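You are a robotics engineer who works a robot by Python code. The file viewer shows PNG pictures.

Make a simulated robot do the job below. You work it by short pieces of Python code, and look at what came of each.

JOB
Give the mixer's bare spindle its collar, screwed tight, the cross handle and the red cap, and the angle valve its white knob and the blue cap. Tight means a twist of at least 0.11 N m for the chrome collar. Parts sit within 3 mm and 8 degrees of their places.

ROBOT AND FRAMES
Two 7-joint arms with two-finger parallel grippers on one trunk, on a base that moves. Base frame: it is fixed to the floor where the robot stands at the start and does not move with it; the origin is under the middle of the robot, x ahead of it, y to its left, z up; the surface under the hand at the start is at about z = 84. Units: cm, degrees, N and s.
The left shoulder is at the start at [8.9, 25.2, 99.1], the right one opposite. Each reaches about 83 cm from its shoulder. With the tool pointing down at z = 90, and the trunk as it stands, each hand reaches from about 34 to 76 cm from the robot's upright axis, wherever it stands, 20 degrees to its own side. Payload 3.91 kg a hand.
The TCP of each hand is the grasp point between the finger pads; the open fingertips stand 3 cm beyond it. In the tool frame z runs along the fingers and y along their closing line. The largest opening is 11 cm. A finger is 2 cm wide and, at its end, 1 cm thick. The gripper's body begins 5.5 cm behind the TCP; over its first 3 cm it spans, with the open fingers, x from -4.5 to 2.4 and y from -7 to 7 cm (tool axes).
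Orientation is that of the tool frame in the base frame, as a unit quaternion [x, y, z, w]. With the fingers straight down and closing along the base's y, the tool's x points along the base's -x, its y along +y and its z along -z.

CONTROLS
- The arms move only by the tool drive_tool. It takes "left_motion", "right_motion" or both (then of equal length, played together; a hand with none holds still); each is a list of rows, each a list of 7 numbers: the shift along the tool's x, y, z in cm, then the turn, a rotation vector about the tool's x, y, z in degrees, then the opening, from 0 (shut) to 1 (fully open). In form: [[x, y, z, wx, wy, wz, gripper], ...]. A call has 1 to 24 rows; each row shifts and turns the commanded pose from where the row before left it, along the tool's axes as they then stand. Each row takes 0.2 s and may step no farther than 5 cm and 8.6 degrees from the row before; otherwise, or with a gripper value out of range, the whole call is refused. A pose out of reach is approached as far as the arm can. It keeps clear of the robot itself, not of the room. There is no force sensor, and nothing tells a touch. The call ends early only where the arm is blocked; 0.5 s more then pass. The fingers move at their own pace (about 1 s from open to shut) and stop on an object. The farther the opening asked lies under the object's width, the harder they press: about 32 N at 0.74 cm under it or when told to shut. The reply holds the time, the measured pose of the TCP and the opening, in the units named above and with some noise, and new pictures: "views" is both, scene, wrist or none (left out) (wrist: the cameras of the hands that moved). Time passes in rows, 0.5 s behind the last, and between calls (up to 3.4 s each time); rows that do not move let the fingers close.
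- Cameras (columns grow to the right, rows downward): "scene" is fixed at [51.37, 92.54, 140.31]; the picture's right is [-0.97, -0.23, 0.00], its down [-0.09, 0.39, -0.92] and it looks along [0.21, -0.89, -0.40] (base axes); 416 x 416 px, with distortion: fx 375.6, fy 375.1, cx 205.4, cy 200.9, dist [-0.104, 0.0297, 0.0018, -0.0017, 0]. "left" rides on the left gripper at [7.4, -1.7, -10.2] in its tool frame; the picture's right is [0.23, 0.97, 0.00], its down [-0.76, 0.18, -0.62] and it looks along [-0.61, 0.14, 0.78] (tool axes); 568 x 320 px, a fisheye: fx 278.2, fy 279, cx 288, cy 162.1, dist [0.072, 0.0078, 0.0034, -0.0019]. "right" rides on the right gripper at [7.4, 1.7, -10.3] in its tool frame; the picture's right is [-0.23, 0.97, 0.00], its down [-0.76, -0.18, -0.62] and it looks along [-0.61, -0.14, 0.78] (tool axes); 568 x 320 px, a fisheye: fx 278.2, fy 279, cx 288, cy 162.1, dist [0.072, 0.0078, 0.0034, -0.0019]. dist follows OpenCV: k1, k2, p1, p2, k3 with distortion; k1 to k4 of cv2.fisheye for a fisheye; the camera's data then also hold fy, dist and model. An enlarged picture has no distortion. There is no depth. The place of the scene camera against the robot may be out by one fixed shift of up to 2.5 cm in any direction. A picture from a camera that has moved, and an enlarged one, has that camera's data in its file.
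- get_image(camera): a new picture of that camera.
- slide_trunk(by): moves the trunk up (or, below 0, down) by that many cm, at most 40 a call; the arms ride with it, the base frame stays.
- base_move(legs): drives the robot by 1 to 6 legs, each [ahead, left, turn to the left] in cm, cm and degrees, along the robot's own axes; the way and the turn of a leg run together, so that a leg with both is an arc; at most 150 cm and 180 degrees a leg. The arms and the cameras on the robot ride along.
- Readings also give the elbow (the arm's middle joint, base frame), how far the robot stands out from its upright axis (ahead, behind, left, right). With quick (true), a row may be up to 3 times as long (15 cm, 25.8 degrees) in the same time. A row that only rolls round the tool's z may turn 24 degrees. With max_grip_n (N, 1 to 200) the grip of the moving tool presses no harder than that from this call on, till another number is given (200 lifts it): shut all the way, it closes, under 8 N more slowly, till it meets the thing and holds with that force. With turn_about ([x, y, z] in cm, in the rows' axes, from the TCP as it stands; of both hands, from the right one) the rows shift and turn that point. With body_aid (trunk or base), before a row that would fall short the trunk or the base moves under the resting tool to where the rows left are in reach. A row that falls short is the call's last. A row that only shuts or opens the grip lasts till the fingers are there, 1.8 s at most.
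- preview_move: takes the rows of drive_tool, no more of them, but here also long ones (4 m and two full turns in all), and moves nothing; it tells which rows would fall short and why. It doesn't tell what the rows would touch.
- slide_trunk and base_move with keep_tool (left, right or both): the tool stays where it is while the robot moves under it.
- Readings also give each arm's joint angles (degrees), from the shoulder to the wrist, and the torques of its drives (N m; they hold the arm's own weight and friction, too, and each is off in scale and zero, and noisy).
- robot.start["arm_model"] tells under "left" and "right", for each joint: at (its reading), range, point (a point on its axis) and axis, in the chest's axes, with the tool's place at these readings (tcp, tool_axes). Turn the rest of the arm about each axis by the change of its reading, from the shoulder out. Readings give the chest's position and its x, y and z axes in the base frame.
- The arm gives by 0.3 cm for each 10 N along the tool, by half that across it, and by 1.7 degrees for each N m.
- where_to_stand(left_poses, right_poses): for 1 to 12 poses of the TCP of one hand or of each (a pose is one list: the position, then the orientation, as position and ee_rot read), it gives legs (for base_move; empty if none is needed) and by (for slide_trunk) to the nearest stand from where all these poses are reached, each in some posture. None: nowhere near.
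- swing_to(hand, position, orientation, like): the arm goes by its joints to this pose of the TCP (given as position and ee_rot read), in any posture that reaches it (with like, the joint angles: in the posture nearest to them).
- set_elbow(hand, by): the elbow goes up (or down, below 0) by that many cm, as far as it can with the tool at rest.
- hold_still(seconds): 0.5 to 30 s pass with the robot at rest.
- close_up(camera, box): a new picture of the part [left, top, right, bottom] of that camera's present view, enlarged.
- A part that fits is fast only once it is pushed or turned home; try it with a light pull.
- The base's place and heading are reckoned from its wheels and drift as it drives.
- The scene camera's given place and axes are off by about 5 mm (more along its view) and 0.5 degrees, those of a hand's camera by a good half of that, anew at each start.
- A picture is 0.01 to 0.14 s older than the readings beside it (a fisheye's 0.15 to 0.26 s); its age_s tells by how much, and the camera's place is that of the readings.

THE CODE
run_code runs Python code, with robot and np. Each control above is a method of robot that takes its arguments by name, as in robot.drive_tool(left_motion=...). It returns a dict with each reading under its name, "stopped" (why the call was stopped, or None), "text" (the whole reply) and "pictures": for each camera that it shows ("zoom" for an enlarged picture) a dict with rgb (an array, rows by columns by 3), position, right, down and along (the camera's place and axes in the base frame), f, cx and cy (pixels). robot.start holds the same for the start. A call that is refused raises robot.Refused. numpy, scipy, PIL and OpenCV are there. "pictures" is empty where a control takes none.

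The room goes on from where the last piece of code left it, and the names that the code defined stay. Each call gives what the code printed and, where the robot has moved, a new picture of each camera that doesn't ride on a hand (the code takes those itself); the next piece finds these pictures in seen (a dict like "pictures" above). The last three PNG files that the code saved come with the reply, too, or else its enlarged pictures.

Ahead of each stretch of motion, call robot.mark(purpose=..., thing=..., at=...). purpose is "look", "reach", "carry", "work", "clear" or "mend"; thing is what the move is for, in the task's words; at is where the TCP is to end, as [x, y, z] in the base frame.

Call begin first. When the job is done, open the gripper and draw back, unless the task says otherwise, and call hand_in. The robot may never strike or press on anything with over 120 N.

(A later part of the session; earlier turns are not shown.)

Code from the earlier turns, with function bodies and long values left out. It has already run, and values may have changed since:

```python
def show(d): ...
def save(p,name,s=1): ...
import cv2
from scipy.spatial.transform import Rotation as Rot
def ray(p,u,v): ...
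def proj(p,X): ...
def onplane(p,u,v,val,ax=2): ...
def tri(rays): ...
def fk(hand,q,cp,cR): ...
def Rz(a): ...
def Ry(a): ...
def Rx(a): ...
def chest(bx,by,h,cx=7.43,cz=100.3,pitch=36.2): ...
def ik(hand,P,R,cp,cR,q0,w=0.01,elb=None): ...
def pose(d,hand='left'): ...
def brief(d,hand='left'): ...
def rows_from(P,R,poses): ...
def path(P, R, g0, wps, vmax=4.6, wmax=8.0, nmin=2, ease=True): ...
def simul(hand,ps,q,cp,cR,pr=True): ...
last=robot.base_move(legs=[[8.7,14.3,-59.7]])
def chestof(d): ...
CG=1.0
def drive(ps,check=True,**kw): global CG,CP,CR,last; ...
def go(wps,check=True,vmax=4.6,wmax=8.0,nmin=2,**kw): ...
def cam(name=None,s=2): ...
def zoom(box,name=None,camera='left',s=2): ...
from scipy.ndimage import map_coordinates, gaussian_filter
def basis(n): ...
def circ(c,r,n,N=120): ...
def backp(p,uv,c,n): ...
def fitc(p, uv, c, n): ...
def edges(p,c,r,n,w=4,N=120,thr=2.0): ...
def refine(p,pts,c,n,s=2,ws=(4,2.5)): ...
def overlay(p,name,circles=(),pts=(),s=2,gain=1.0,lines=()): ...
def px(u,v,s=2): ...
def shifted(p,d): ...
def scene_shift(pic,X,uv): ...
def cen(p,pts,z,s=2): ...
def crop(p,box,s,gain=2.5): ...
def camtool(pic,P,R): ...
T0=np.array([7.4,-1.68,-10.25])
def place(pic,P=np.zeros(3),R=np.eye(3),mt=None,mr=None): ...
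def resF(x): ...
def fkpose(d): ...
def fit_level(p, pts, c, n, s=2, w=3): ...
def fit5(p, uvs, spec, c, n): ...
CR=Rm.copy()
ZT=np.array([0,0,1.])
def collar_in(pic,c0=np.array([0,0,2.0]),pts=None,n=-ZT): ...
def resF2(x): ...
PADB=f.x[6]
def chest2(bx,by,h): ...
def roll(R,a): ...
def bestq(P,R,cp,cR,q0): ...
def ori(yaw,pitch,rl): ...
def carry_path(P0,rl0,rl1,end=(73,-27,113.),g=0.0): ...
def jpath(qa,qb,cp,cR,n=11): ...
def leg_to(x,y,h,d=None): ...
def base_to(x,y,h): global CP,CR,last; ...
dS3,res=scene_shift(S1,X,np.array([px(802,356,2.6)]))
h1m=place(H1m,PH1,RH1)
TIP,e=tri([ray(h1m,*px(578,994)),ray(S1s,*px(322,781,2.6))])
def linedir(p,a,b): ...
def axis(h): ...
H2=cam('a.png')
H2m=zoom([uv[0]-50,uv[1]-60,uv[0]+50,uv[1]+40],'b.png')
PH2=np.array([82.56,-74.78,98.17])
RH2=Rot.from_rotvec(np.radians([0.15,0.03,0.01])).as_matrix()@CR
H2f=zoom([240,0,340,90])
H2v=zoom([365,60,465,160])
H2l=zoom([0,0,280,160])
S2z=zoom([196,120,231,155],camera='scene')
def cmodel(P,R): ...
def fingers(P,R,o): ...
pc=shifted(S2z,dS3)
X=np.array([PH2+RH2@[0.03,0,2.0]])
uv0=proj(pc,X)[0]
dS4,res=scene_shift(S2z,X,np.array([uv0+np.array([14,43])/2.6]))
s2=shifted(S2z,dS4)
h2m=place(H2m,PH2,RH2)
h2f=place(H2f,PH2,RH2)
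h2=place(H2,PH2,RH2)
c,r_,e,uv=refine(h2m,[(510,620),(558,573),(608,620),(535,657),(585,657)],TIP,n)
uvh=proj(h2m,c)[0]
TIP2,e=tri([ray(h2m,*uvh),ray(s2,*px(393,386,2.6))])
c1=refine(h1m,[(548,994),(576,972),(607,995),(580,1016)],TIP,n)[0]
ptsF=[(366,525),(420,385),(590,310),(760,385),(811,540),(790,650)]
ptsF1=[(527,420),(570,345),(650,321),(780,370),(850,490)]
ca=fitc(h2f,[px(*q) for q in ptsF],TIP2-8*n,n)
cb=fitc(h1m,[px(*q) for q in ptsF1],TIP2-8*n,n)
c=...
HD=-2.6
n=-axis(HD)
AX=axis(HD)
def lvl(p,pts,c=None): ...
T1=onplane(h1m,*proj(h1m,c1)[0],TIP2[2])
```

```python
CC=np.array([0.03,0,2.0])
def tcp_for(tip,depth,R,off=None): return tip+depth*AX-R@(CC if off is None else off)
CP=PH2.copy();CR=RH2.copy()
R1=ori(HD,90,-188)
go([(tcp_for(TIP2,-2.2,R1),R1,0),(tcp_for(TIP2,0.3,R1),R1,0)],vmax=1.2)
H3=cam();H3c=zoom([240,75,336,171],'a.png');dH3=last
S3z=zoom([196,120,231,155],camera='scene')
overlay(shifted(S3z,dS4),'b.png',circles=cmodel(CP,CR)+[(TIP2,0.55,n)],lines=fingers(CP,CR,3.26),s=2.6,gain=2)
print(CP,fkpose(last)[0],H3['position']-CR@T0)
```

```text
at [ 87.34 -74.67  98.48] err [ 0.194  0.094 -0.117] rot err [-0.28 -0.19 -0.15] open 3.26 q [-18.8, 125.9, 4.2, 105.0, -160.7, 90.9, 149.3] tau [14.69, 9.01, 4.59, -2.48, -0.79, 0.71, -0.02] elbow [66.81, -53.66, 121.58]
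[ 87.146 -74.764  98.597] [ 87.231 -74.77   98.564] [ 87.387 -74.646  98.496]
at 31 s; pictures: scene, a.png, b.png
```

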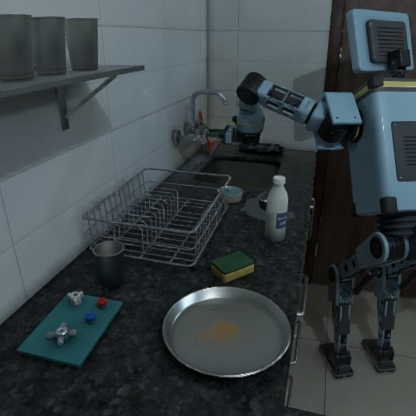

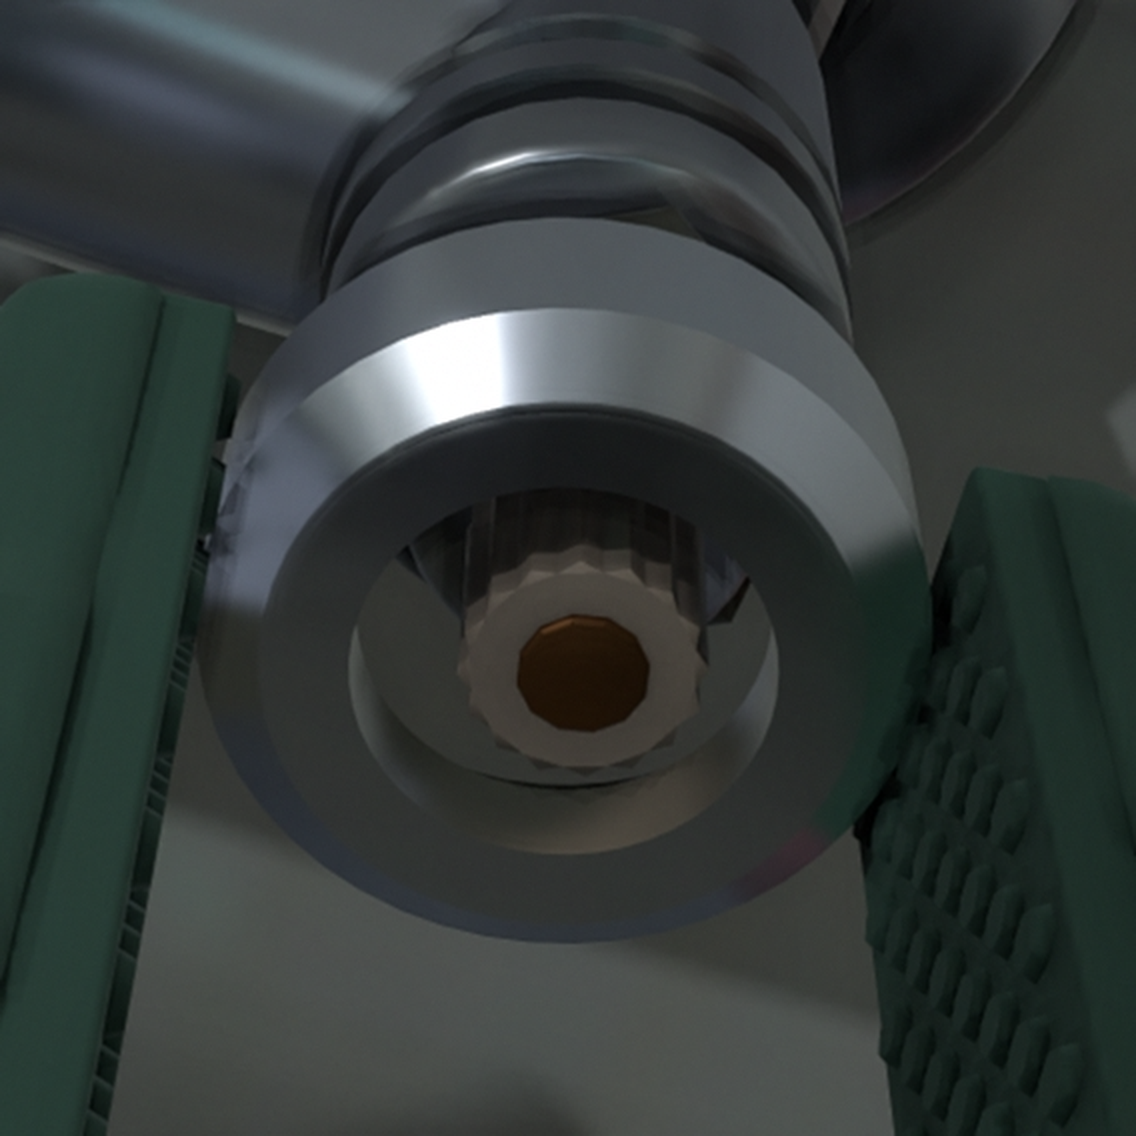

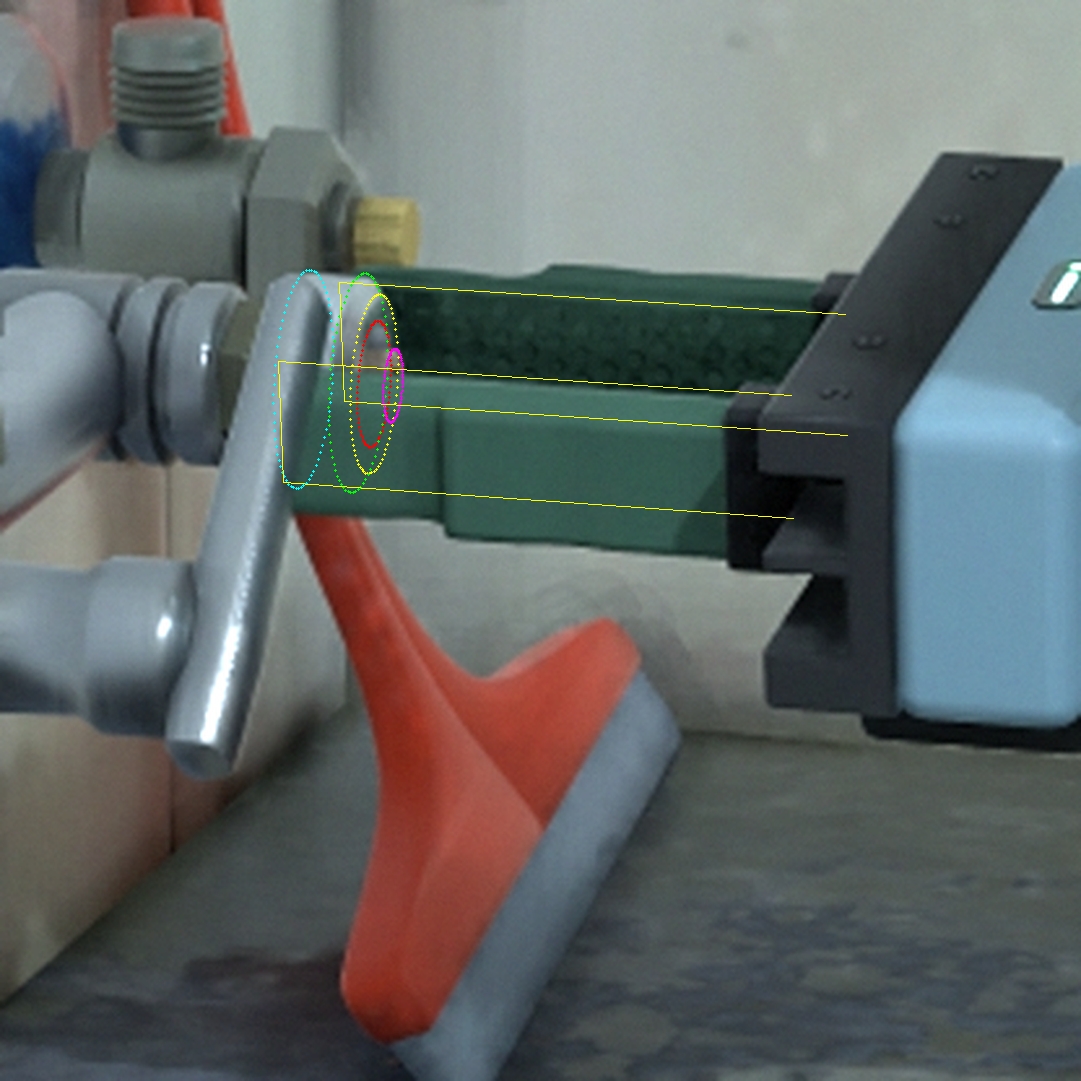

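```python
def spindle_in(pic,c0,pts=None,rh=0.2945,w=4):
    g=place(pic);n=-ZT;c0=np.array(c0,float)
    if pts is not None: c,r_,e,uv=refine(g,pts,c0,n)
    else:
        uv=edges(g,c0,rh,n,w);c,r_,e=fitc(g,uv,c0,n);uv=edges(g,c,r_,n,2.5);c,r_,e=fitc(g,uv,c,n)
    o=g['position'];c2=o+(c-o)*rh/r_
    return c2,c,r_,e,len(uv)
o=spindle_in(H3c,[0,0,1.7],[(517,670),(582,615),(650,672),(584,731)]);print(o)
print(collar_in(H3c,c0=CC))
g=place(H3c)
for z in(1.6,1.7,1.8): print(z,onplane(g,*proj(g,o[1])[0],z),fitc(g,[px(*q) for q in[(582,560),(536,567),(628,568),(456,669),(710,672),(583,774),(497,746),(670,748)]],np.array([0,0,z]),-ZT))
```

```text
(array([0.186, 0.048, 1.802]), array([0.248, 0.034, 1.7  ]), np.float64(0.2919476339908239), 0.004499383823102027, 120)
(array([ 0.032, -0.004,  1.985]), array([ 0.001, -0.   , -1.   ]), 0.0011669986181115366)
1.6 [0.309 0.019 1.6  ] (array([0.326, 0.018, 1.6  ]), np.float64(0.5398312191919246), 0.003578258419782099)
1.7 [0.248 0.034 1.7  ] (array([0.265, 0.033, 1.7  ]), np.float64(0.5444777121920924), 0.003607371340225596)
1.8 [0.187 0.048 1.8  ] (array([0.205, 0.047, 1.8  ]), np.float64(0.5491242321645925), 0.003636458337208881)
at 31 s; pictures: none, as the robot has not moved
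```

```python
rr=robot.get_image(camera='left');print(rr['text'],rr['taken'],rr['pictures']['left']['position'],H3['position'],last['clock'])
H3d=zoom([240,75,336,171],'a.png')
o=spindle_in(H3d,[0,0,1.7],[(517,670),(582,615),(650,672),(584,731)]);print(o)
print('H2m',spindle_in(H2m,[0.5,0,6.28],[(510,620),(558,573),(608,620),(535,657),(585,657)]))
print('H2f',spindle_in(H2f,[0.5,0,6.28],[(488,1090),(535,1047),(585,1090),(515,1127),(560,1127)]))
S3b=zoom([196,120,231,155],camera='scene')
def gray(p): return p['rgb'].astype(np.float32).mean(2)
def match(a,box,b):
    t=cv2.resize(gray(a)[box[1]:box[3],box[0]:box[2]],None,fx=4,fy=4,interpolation=cv2.INTER_CUBIC)
    B=cv2.resize(gray(b),None,fx=4,fy=4,interpolation=cv2.INTER_CUBIC)
    r=cv2.matchTemplate(B,t,cv2.TM_CCOEFF_NORMED);_,m,_,loc=cv2.minMaxLoc(r);return np.array(loc)/4-box[:2],m
print(match(S2z,[255,165,400,240],S3z)[0]*2.6,match(S2z,[255,165,400,240],S3b)[0]*2.6)
pt=np.array([0.0,-3.0,0.3]);print((proj(s2,CP+CR@pt)-proj(s2,PH2+RH2@pt))*2.6)
```

```text
taken  [ 77.27 -71.49 105.59] [ 77.27 -71.49 105.59] 30.6
(array([0.185, 0.048, 1.804]), array([0.249, 0.033, 1.7  ]), np.float64(0.29190200283989187), 0.004003424737930167, 120)
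H2m (array([ 0.522, -0.173,  6.238]), array([ 0.504, -0.169,  6.28 ]), np.float64(0.2952650337779903), 0.0038803839920746597, 108)
H2f (array([ 0.521, -0.171,  6.239]), array([ 0.504, -0.168,  6.28 ]), np.float64(0.2952458817479391), 0.0037680099162843983, 92)
[-300.95  -42.25] [-300.95  -42.25]
[[-298.516  -44.492]]
at 31 s; pictures: a.png
```

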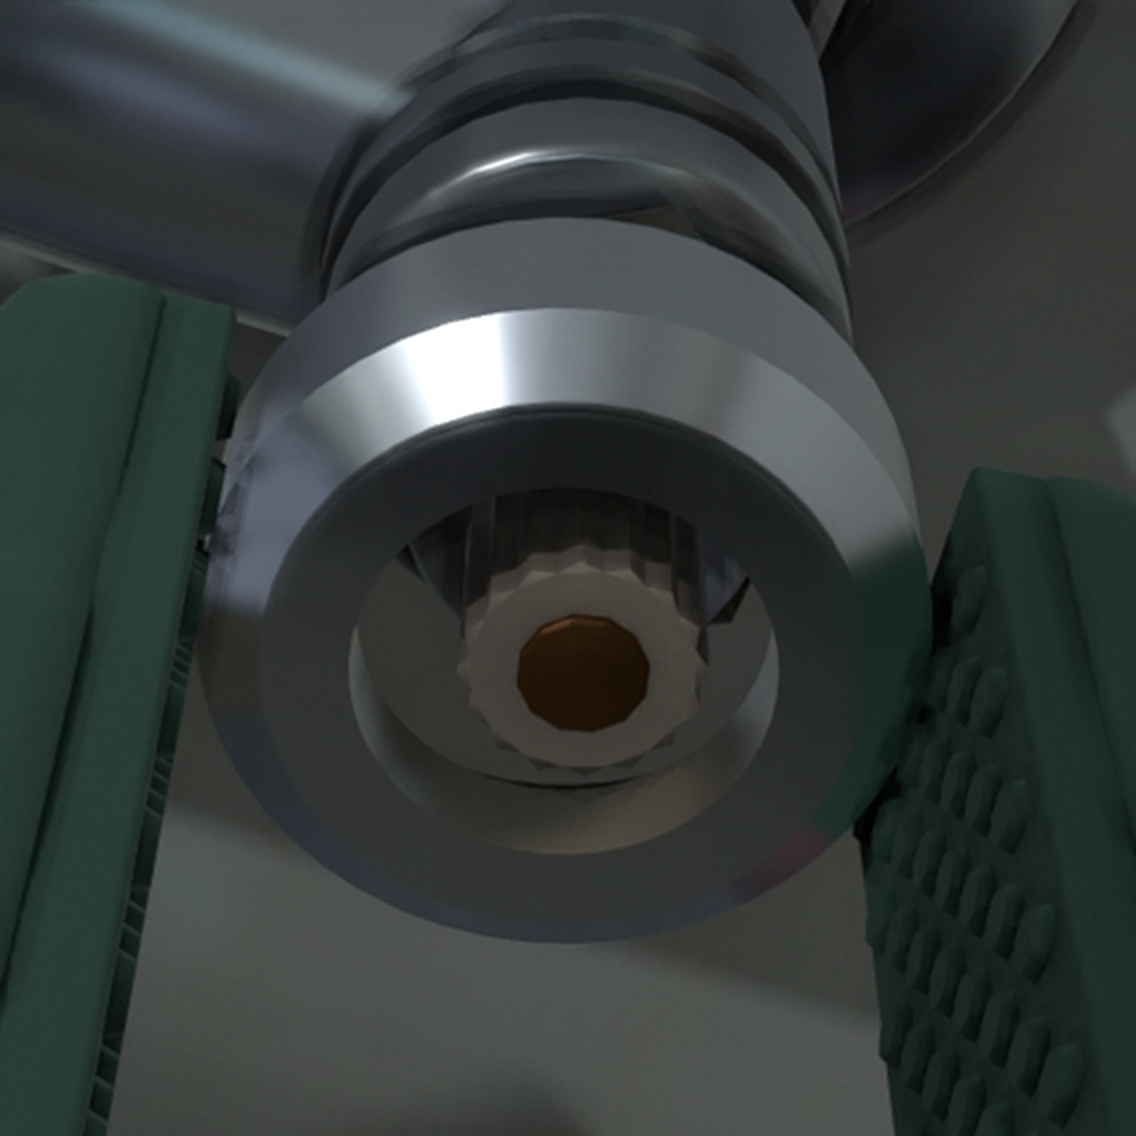

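```python
last=robot.hold_still(seconds=0.5);print(pose(last)[0],CP)
H3e=zoom([240,75,336,171],'a.png')
o=spindle_in(H3e,[0.2,0.04,1.7],w=10);print(o)
S3b=zoom([196,120,231,155],camera='scene');print(match(S2z,[255,165,400,240],S3b)[0]*2.6)
```

```text
[ 87.3  -74.67  98.48] [ 87.146 -74.764  98.597]
(array([ 0.718, -0.073,  0.93 ]), array([0.249, 0.039, 1.7  ]), np.float64(0.3151919082567477), 0.003316748574450079, 25)
[-303.55  -42.25]
at 31 s; pictures: scene, a.png
```

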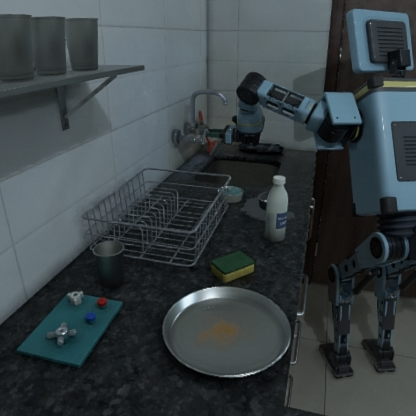

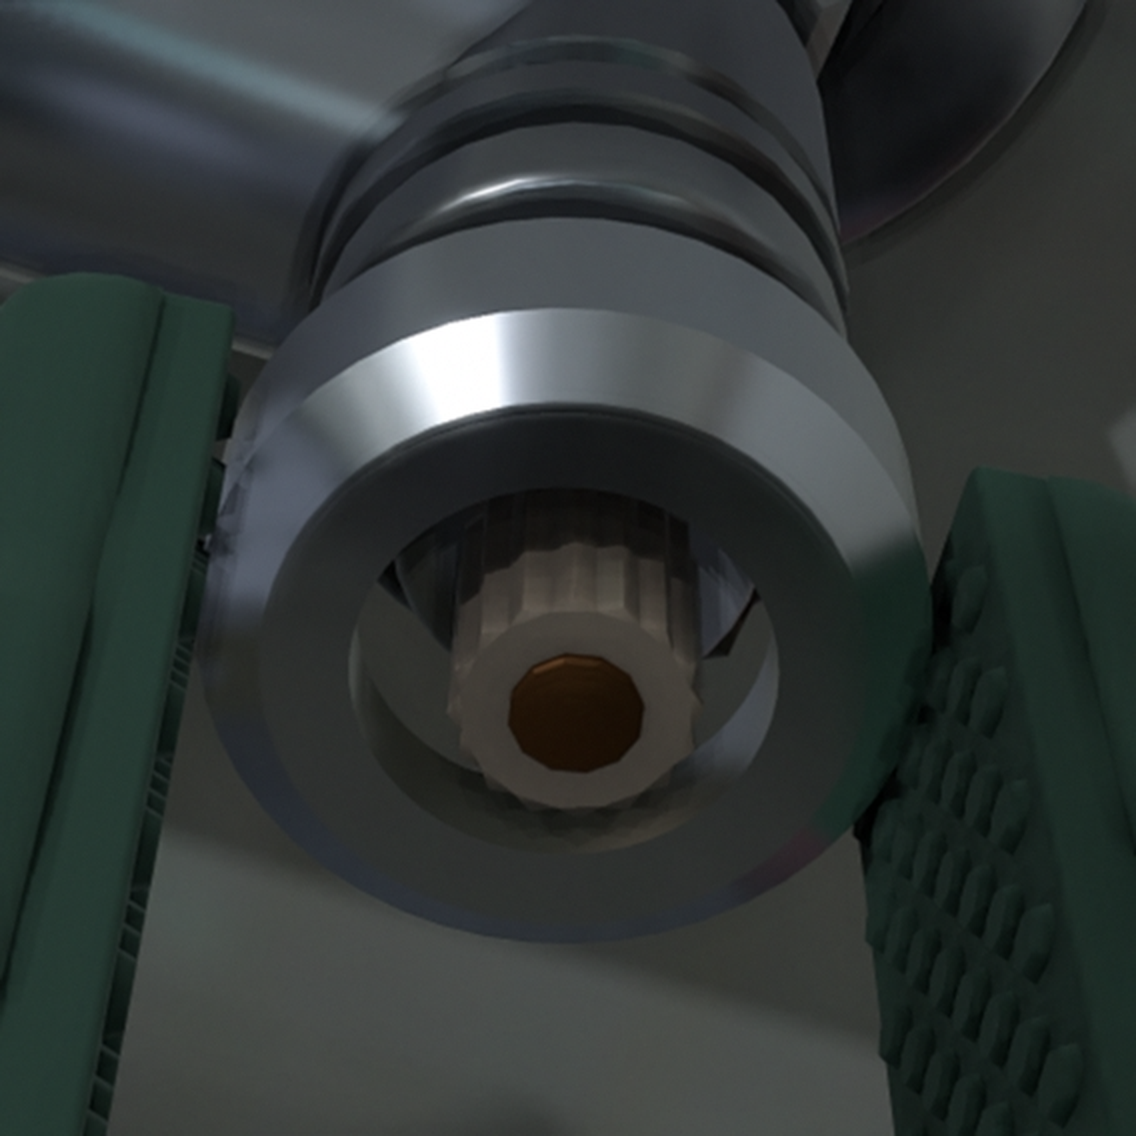

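```python
o=spindle_in(H3e,[0,0,1.55],[(508,712),(573,654),(643,712),(576,772)]);print(o)
g=place(H3e)
for z in(1.45,1.55,1.65): print(z,onplane(g,*proj(g,o[1])[0],z))
print(RH2.T@(TIP2-PH2),CR.T@(TIP2-pose(last)[0]))
```

```text
(array([0.196, 0.015, 1.454]), array([0.136, 0.029, 1.55 ]), np.float64(0.29697354941062415), 0.00398202659290306, 120)
1.45 [0.199 0.014 1.45 ]
1.55 [0.136 0.029 1.55 ]
1.65 [0.073 0.043 1.65 ]
[ 0.489 -0.173  6.279] [0.132 0.116 1.55 ]
at 31 s; pictures: none, as the robot has not moved
```

```python
from scipy import ndimage as ndi
def find_hole(pic,z):
    a=gaussian_filter(pic['rgb'].astype(float),(1,1,0));m=(a[...,0]>1.9*a[...,2]+2)&(a[...,0]>1.25*a[...,1])&(a[...,0]>12)
    lab,k=ndi.label(m)
    if k==0: return None
    i=np.argmax(ndi.sum(m,lab,range(1,k+1)))+1;v,u=ndi.center_of_mass(ndi.binary_fill_holes(lab==i))
    return onplane(place(pic),u,v,z)
def look_collar(z,name='a.png'):
    p=zoom([240,85,336,181],name)
    c0=find_hole(p,z);o=spindle_in(p,c0,w=6)
    try: cc=collar_in(p,c0=CC)
    except Exception as e: cc=str(e)
    print('tip mono',o[0],'tip at z',o[1],o[3:],'collar',cc)
    return p,o,cc
def settle(ps,k=2): return ps+[ps[-1]]*k
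def gos(wps,vmax=4.6,wmax=8.0,nmin=2,k=2,**kw):
    return drive(settle(path(CP,CR,CG,[(np.array(w[0],float),w[1],w[2]) for w in wps],vmax=vmax,wmax=wmax,nmin=nmin),k),**kw)
# frame of the commanded pose: spindle tip as the hand camera sees it
TIPc=CP+CR@np.array([0.15,0.025,1.52])
robot.mark(purpose='work',thing='chrome collar onto its thread',at=[float(x) for x in tcp_for(TIPc,1.2,R1)])
gos([(tcp_for(TIPc,0.6,R1),R1,0),(tcp_for(TIPc,1.2,R1),R1,0)],vmax=0.25)
K1=look_collar(0.9)
```

```text
at [ 87.96 -74.77  98.68] err [ 0.096  0.035 -0.039] rot err [-0.2  -0.04 -0.4 ] open 3.26 q [-18.5, 125.7, 4.0, 104.0, -160.9, 89.6, 148.9] tau [15.2, 9.66, 4.88, -3.4, -0.83, 1.24, -0.06] elbow [66.62, -53.57, 122.13]
tip mono [ 0.094 -0.028  0.809] tip at z [ 0.032 -0.015  0.9  ] (0.004513574751548954, 120) collar (array([-0.009,  0.   ,  1.967]), array([ 0.001,  0.   , -1.   ]), 0.0013257737207876819)
at 33 s; pictures: scene, a.png
```

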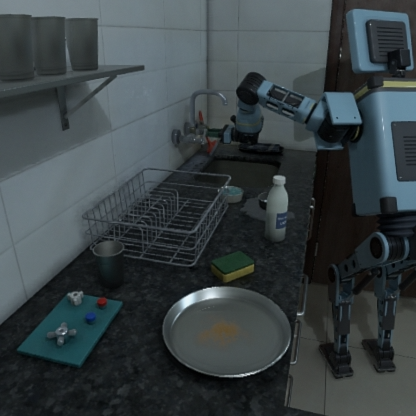

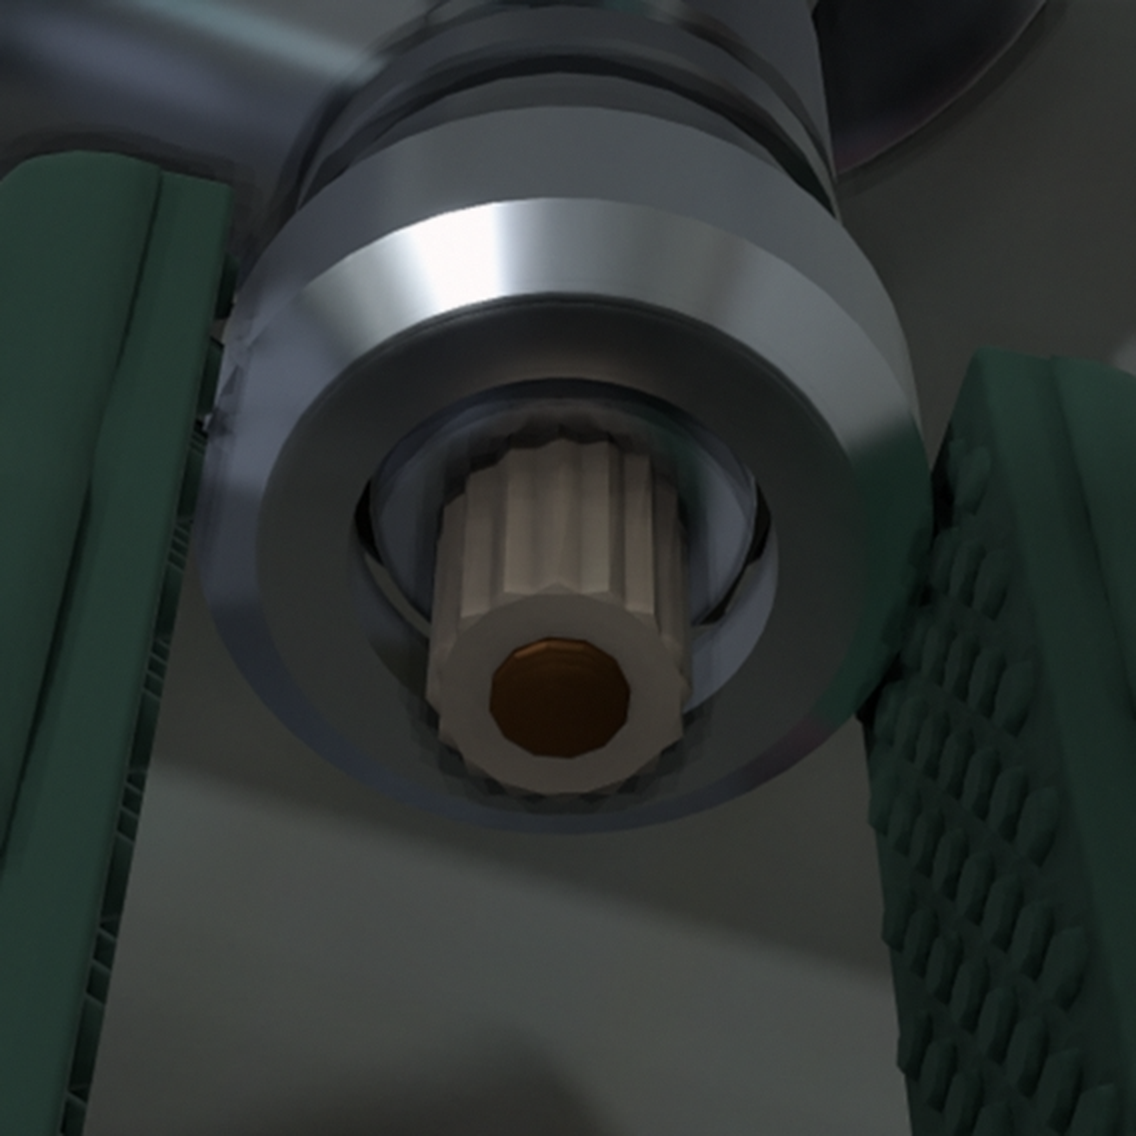

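```python
def turn(deg,dz=0.0,step=15,g=0.0,k=2,**kw):
    n=int(np.ceil(abs(deg)/step));ps=[];P=CP.copy()
    if dz: P=P+CR[:,2]*dz;ps.append((P,CR,g))
    for i in range(1,n+1): ps.append((P,CR@Rz(deg*i/n),g))
    return drive(settle(ps,k),**kw)
CC=np.array([0.0,0,1.97])
robot.mark(purpose='work',thing='screw the chrome collar tight',at=[float(x) for x in CP])
turn(120,dz=0.05)
K2=look_collar(0.85)
print(last['text'].split('\n')[13:15])
overlay(zoom([196,120,231,155],camera='scene'),'b.png',s=2.6,gain=2)
```

```text
at [ 88.01 -74.77  98.64] err [ 0.096  0.037 -0.079] rot err [ 0.15  0.09 -0.3 ] open 3.26 q [-17.9, 138.1, -6.9, 104.2, -152.1, 83.9, 40.6] tau [16.99, 8.44, 1.9, -4.95, -0.2, 1.75, -0.11] elbow [64.21, -58.24, 124.71]
tip mono [ 0.139 -0.028  0.654] tip at z [0.006 0.001 0.85 ] (0.0033922850984200725, 114) collar (array([-0.033,  0.003,  1.986]), array([-0.001,  0.001, -1.   ]), 0.0010771819168848284)
["left joints allow a turn about the tool's z of: [220.0, -140.0]", 'trunk travel left (down, up): [-37.0, 14.4]']
at 35 s; pictures: scene, a.png, b.png
```

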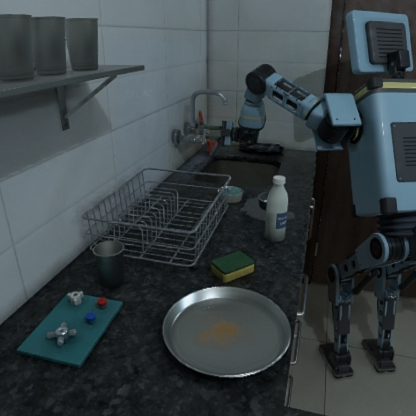

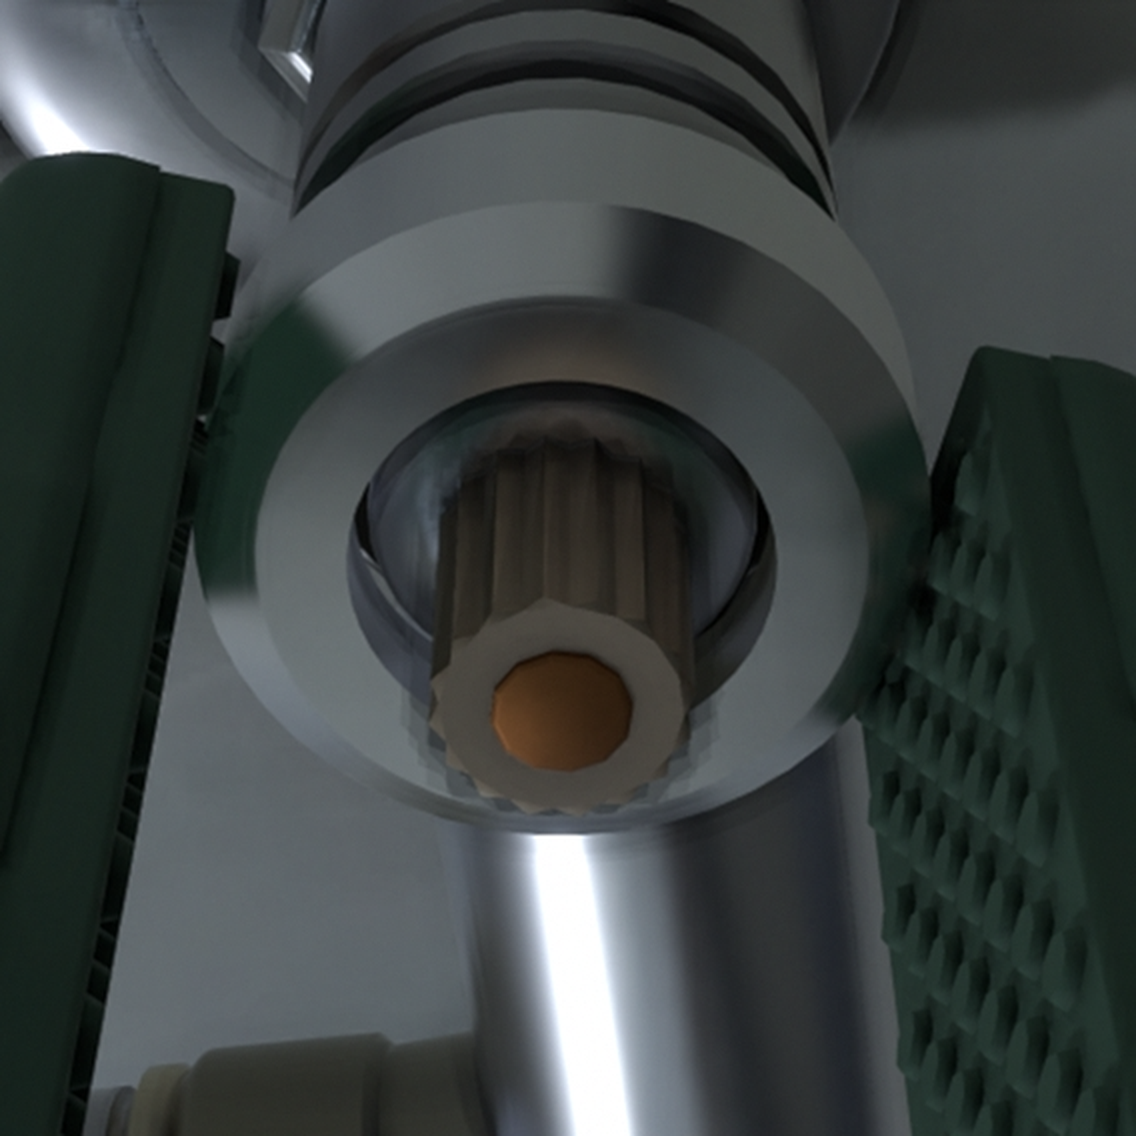

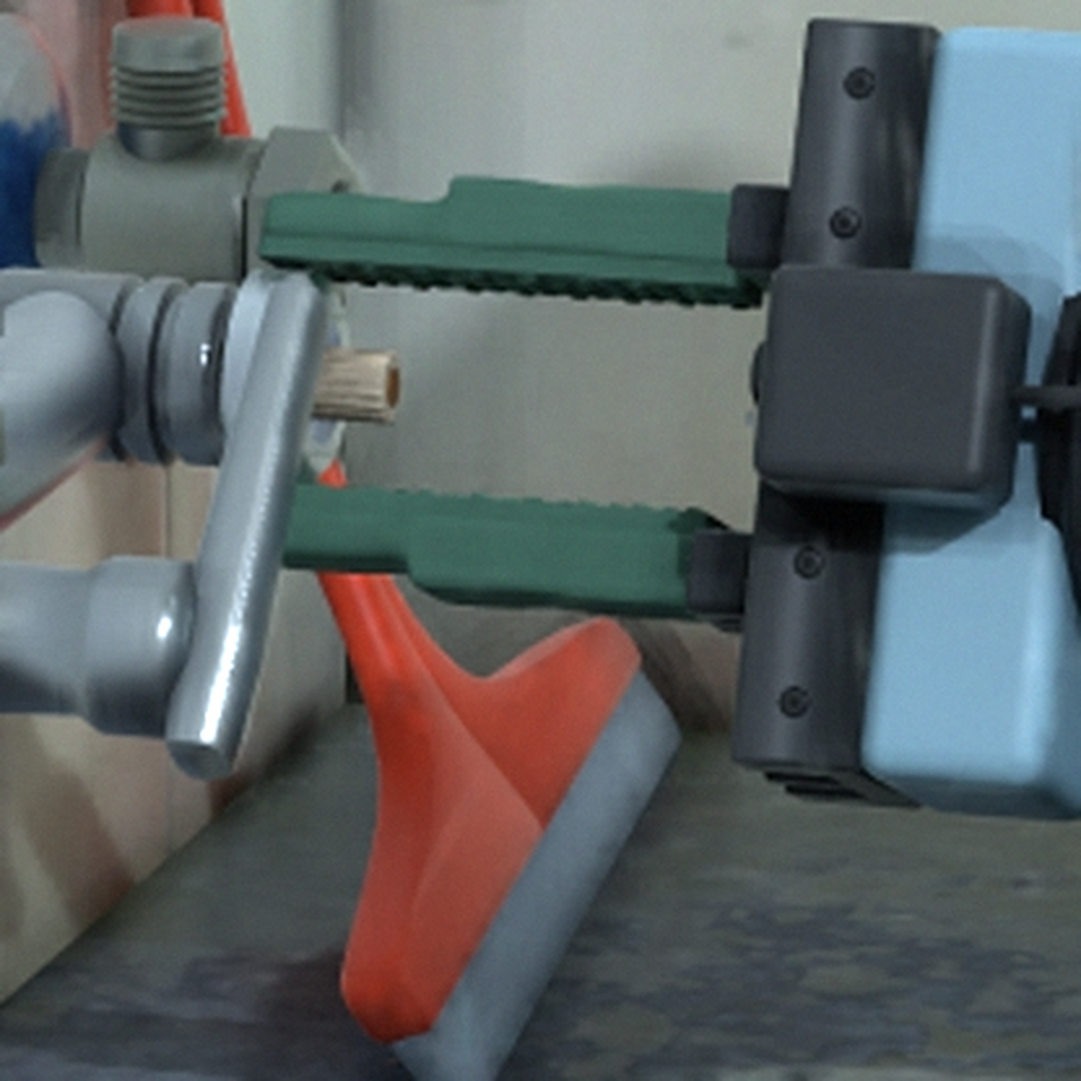

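```python
def depth_of(K):
    p,o,cc=K;g=place(p);oo,d=ray(g,*proj(g,o[1])[0])
    X,e=tri([(oo,d),(cc[0],cc[1])]);return round(float(cc[0][2]-X[2]),3),round(e[0],3)
print(depth_of(K1),depth_of(K2))
turn(120,dz=0.06)
K3=look_collar(0.8);print(depth_of(K3))
```

```text
(1.005, 0.003) (1.079, 0.003)
at [ 88.06 -74.75  98.64] err [ 0.086  0.06  -0.079] rot err [0.12 0.08 0.21] open 3.26 q [-18.7, 138.4, -6.7, 103.7, -151.5, 83.8, -79.1] tau [17.02, 9.2, 2.51, -5.26, -0.63, 1.57, -0.03] elbow [63.75, -58.95, 124.84]
tip mono [ 0.149 -0.03   0.649] tip at z [ 0.046 -0.007  0.8  ] (0.004010298037790516, 112) collar (array([-0.011, -0.   ,  1.991]), array([ 0.013,  0.005, -1.   ]), 0.0013244653659645333)
(1.127, 0.001)
at 37 s; pictures: scene, a.png
```

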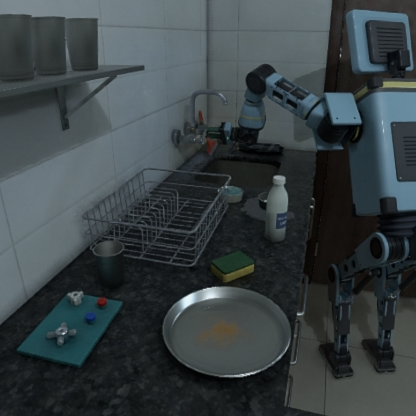

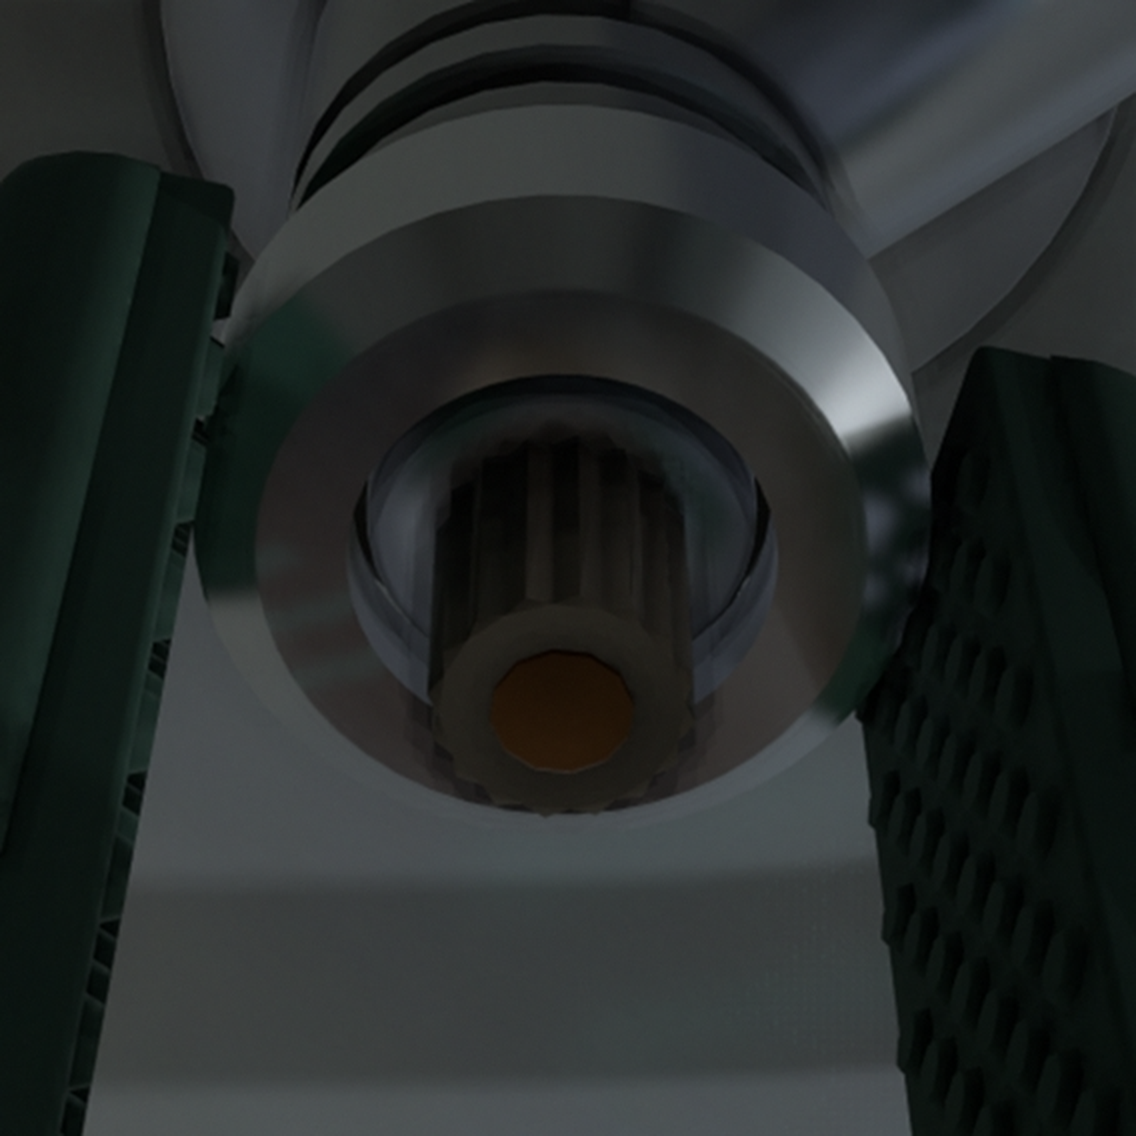

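```python
turn(85,dz=0.03,step=14.2)
K4=look_collar(0.8);print(depth_of(K4))
print([s for s in last['text'].split('\n') if 'allow' in s])
```

```text
at [ 88.07 -74.81  98.61] err [ 0.066  0.001 -0.109] rot err [-0.04  0.14 -0.15] open 3.26 q [-19.2, 141.6, -9.2, 103.7, -149.5, 81.9, -160.9] tau [17.51, 9.51, 2.56, -4.77, -0.98, 1.51, 0.0] elbow [63.22, -60.04, 125.54]
tip mono [ 0.171 -0.052  0.552] tip at z [ 0.001 -0.014  0.8  ] (0.004511466167165523, 119) collar (array([-0.008, -0.006,  1.971]), array([ 0.008, -0.006, -1.   ]), 0.0016027279755100876)
(1.172, 0.001)
["left joints allow a turn about the tool's z of: [10.0, -350.0]"]
at 39 s; pictures: scene, a.png
```

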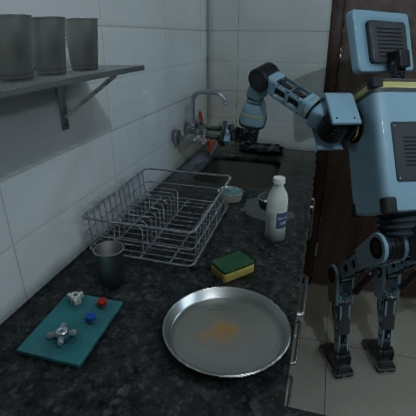

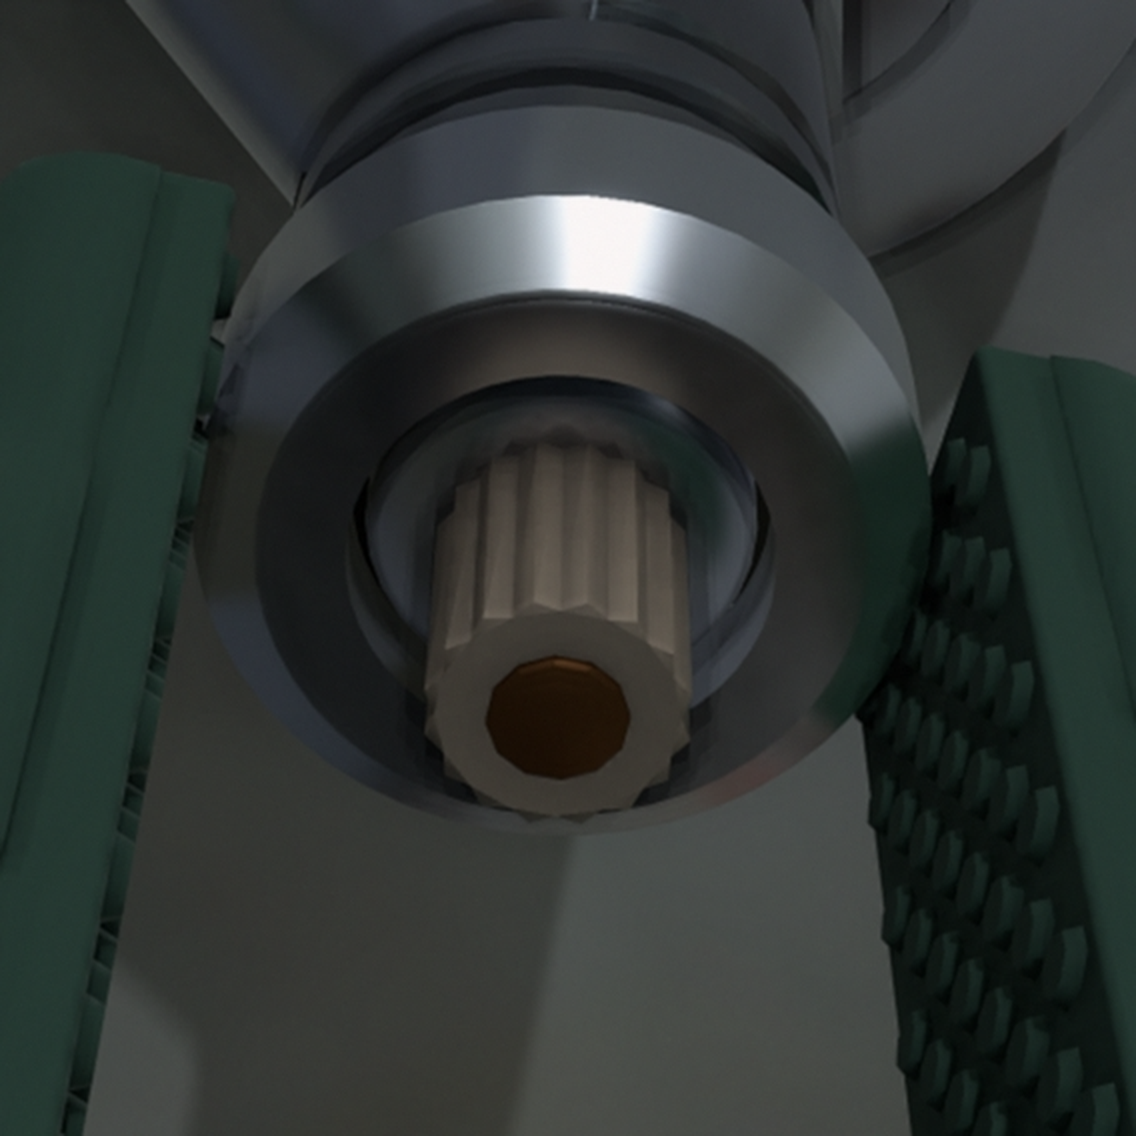

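```python
def regrip(back,dz=-0.12,o=4.4/11,**kw):
    P=CP+CR[:,2]*dz
    ps=[(P,CR,0.0),(P,CR,o)]
    n=int(np.ceil(back/23.5))
    for i in range(1,n+1): ps.append((P,CR@Rz(-back*i/n),o))
    ps+= [ps[-1]]*2
    return drive(ps,**kw)
regrip(320)
K5=look_collar(0.8);print(depth_of(K5))
```

```text
at [ 87.95 -74.68  98.71] err [ 0.066  0.126 -0.009] rot err [-0.25 -0.14  0.01] open 4.44 q [-18.9, 121.4, 8.2, 104.0, -164.1, 91.1, 139.3] tau [13.51, 10.15, 5.92, -3.29, -0.67, 0.76, -0.08] elbow [67.51, -52.18, 120.47]
tip mono [0.027 0.014 0.751] tip at z [-0.006  0.022  0.8  ] (0.0025596377643772317, 120) collar (array([-0.137,  0.06 ,  2.157]), array([ 0.003, -0.009, -1.   ]), 0.0015966390310706569)
(1.171, 0.0)
at 43 s; pictures: scene, a.png
```

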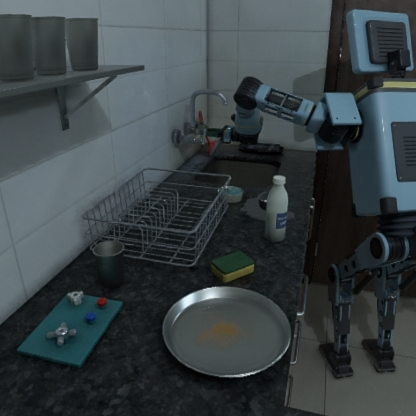

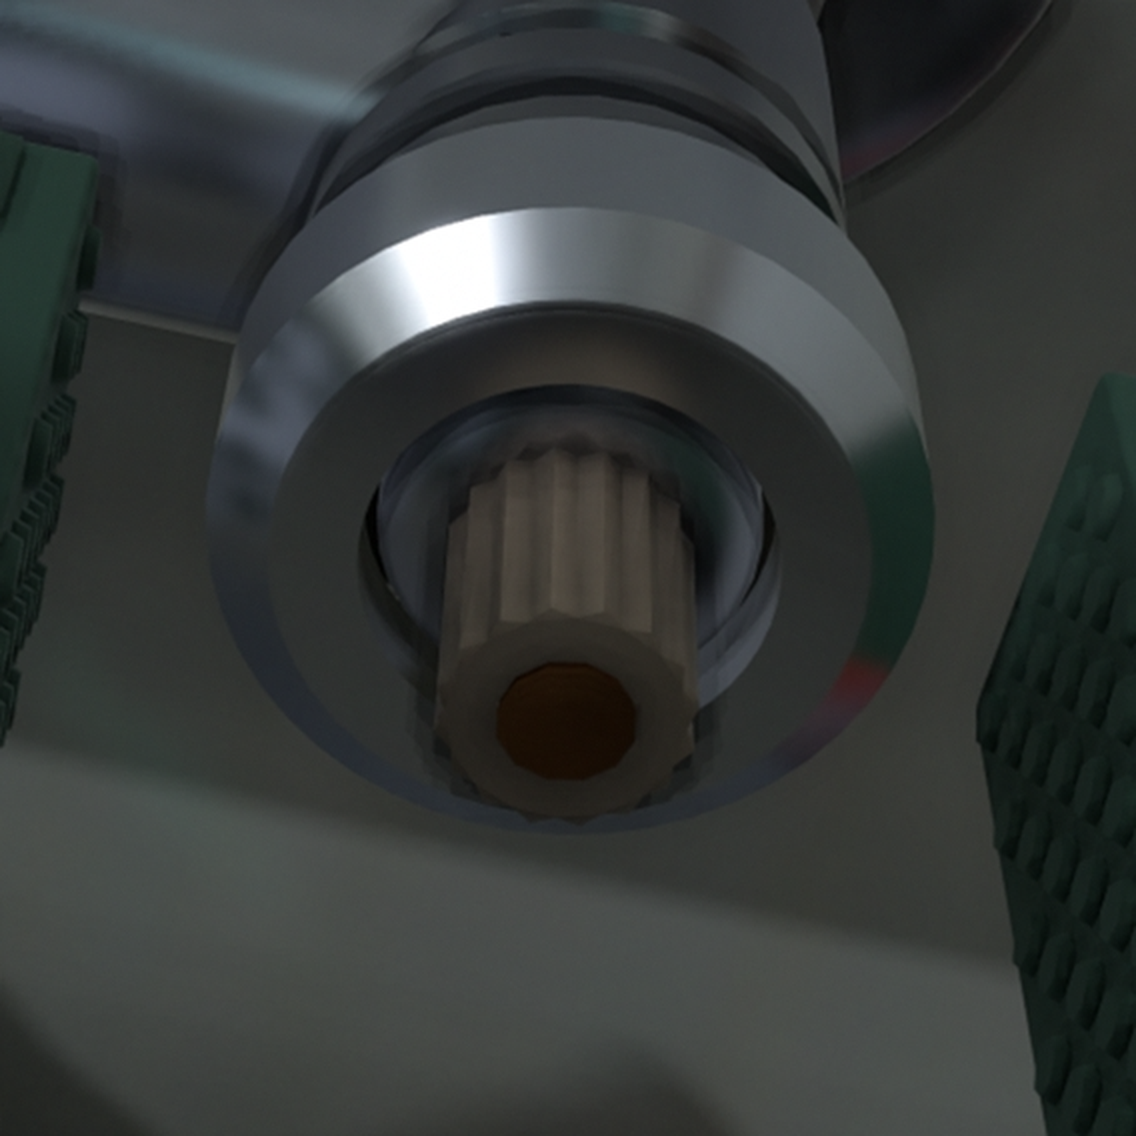

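```python
P=CP+CR@np.array([-0.12,0.05,0.17])
ps=[(P,CR,4.4/11),(P,CR,0.0)]
P=P+CR[:,2]*0.04;ps.append((P,CR,0.0))
for i in range(1,11): ps.append((P,CR@Rz(15*i),0.0))
drive(settle(ps))
K6=look_collar(0.75);print(depth_of(K6))
```

```text
at [ 88.29 -74.8   98.69] err [0.198 0.071 0.088] rot err [-0.14 -0.37 -0.08] open 3.17 q [-18.8, 137.3, -5.9, 103.3, -152.5, 84.5, 5.1] tau [13.98, 8.82, 2.87, -2.87, -0.27, 0.35, 0.08] elbow [64.07, -58.33, 124.55]
tip mono [ 0.196 -0.039  0.475] tip at z [0.008 0.003 0.75 ] (0.004343521957928448, 114) collar (array([0.017, 0.   , 1.982]), array([-0.007,  0.003, -1.   ]), 0.001822731654679166)
(1.233, 0.0)
at 47 s; pictures: scene, a.png
```

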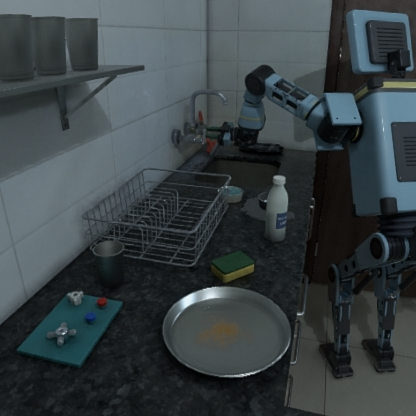

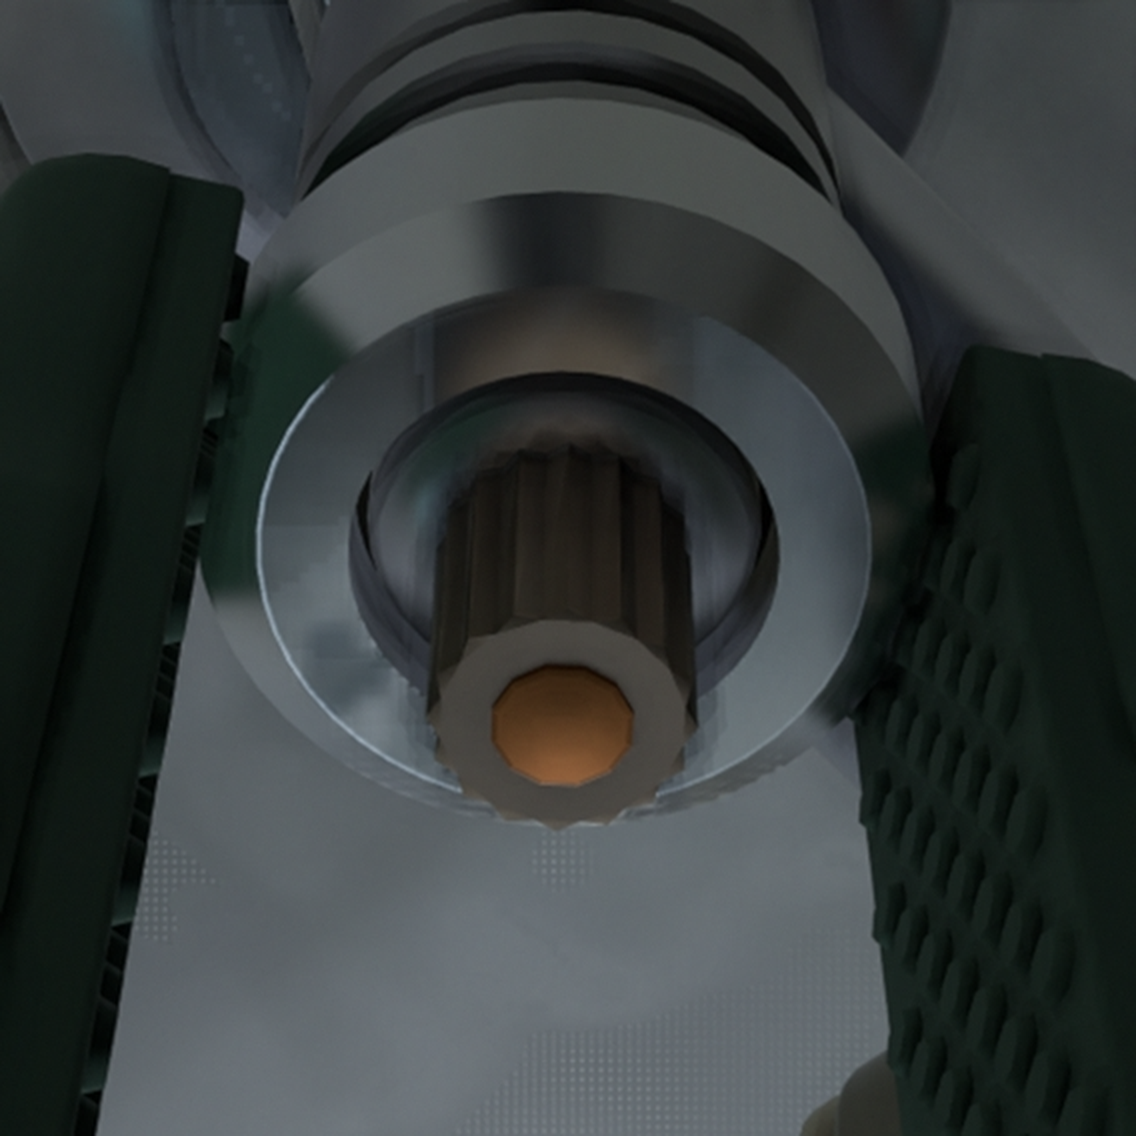

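```python
turn(80,dz=0.06,step=10)
K7=look_collar(0.7);print(depth_of(K7))
```

```text
at [ 88.33 -74.82  98.7 ] err [0.178 0.054 0.098] rot err [-0.14  0.09  0.16] open 3.17 q [-18.2, 138.3, -6.8, 103.6, -151.6, 83.6, -74.4] tau [14.7, 9.08, 2.58, -3.47, -0.48, 0.87, 0.01] elbow [63.96, -58.66, 124.49]
tip mono [ 0.162 -0.018  0.529] tip at z [0.045 0.009 0.7  ] (0.003431243526942268, 108) collar (array([0.02 , 0.003, 1.977]), array([ 0.011,  0.006, -1.   ]), 0.001699310305373014)
(1.26, 0.001)
at 49 s; pictures: scene, a.png
```

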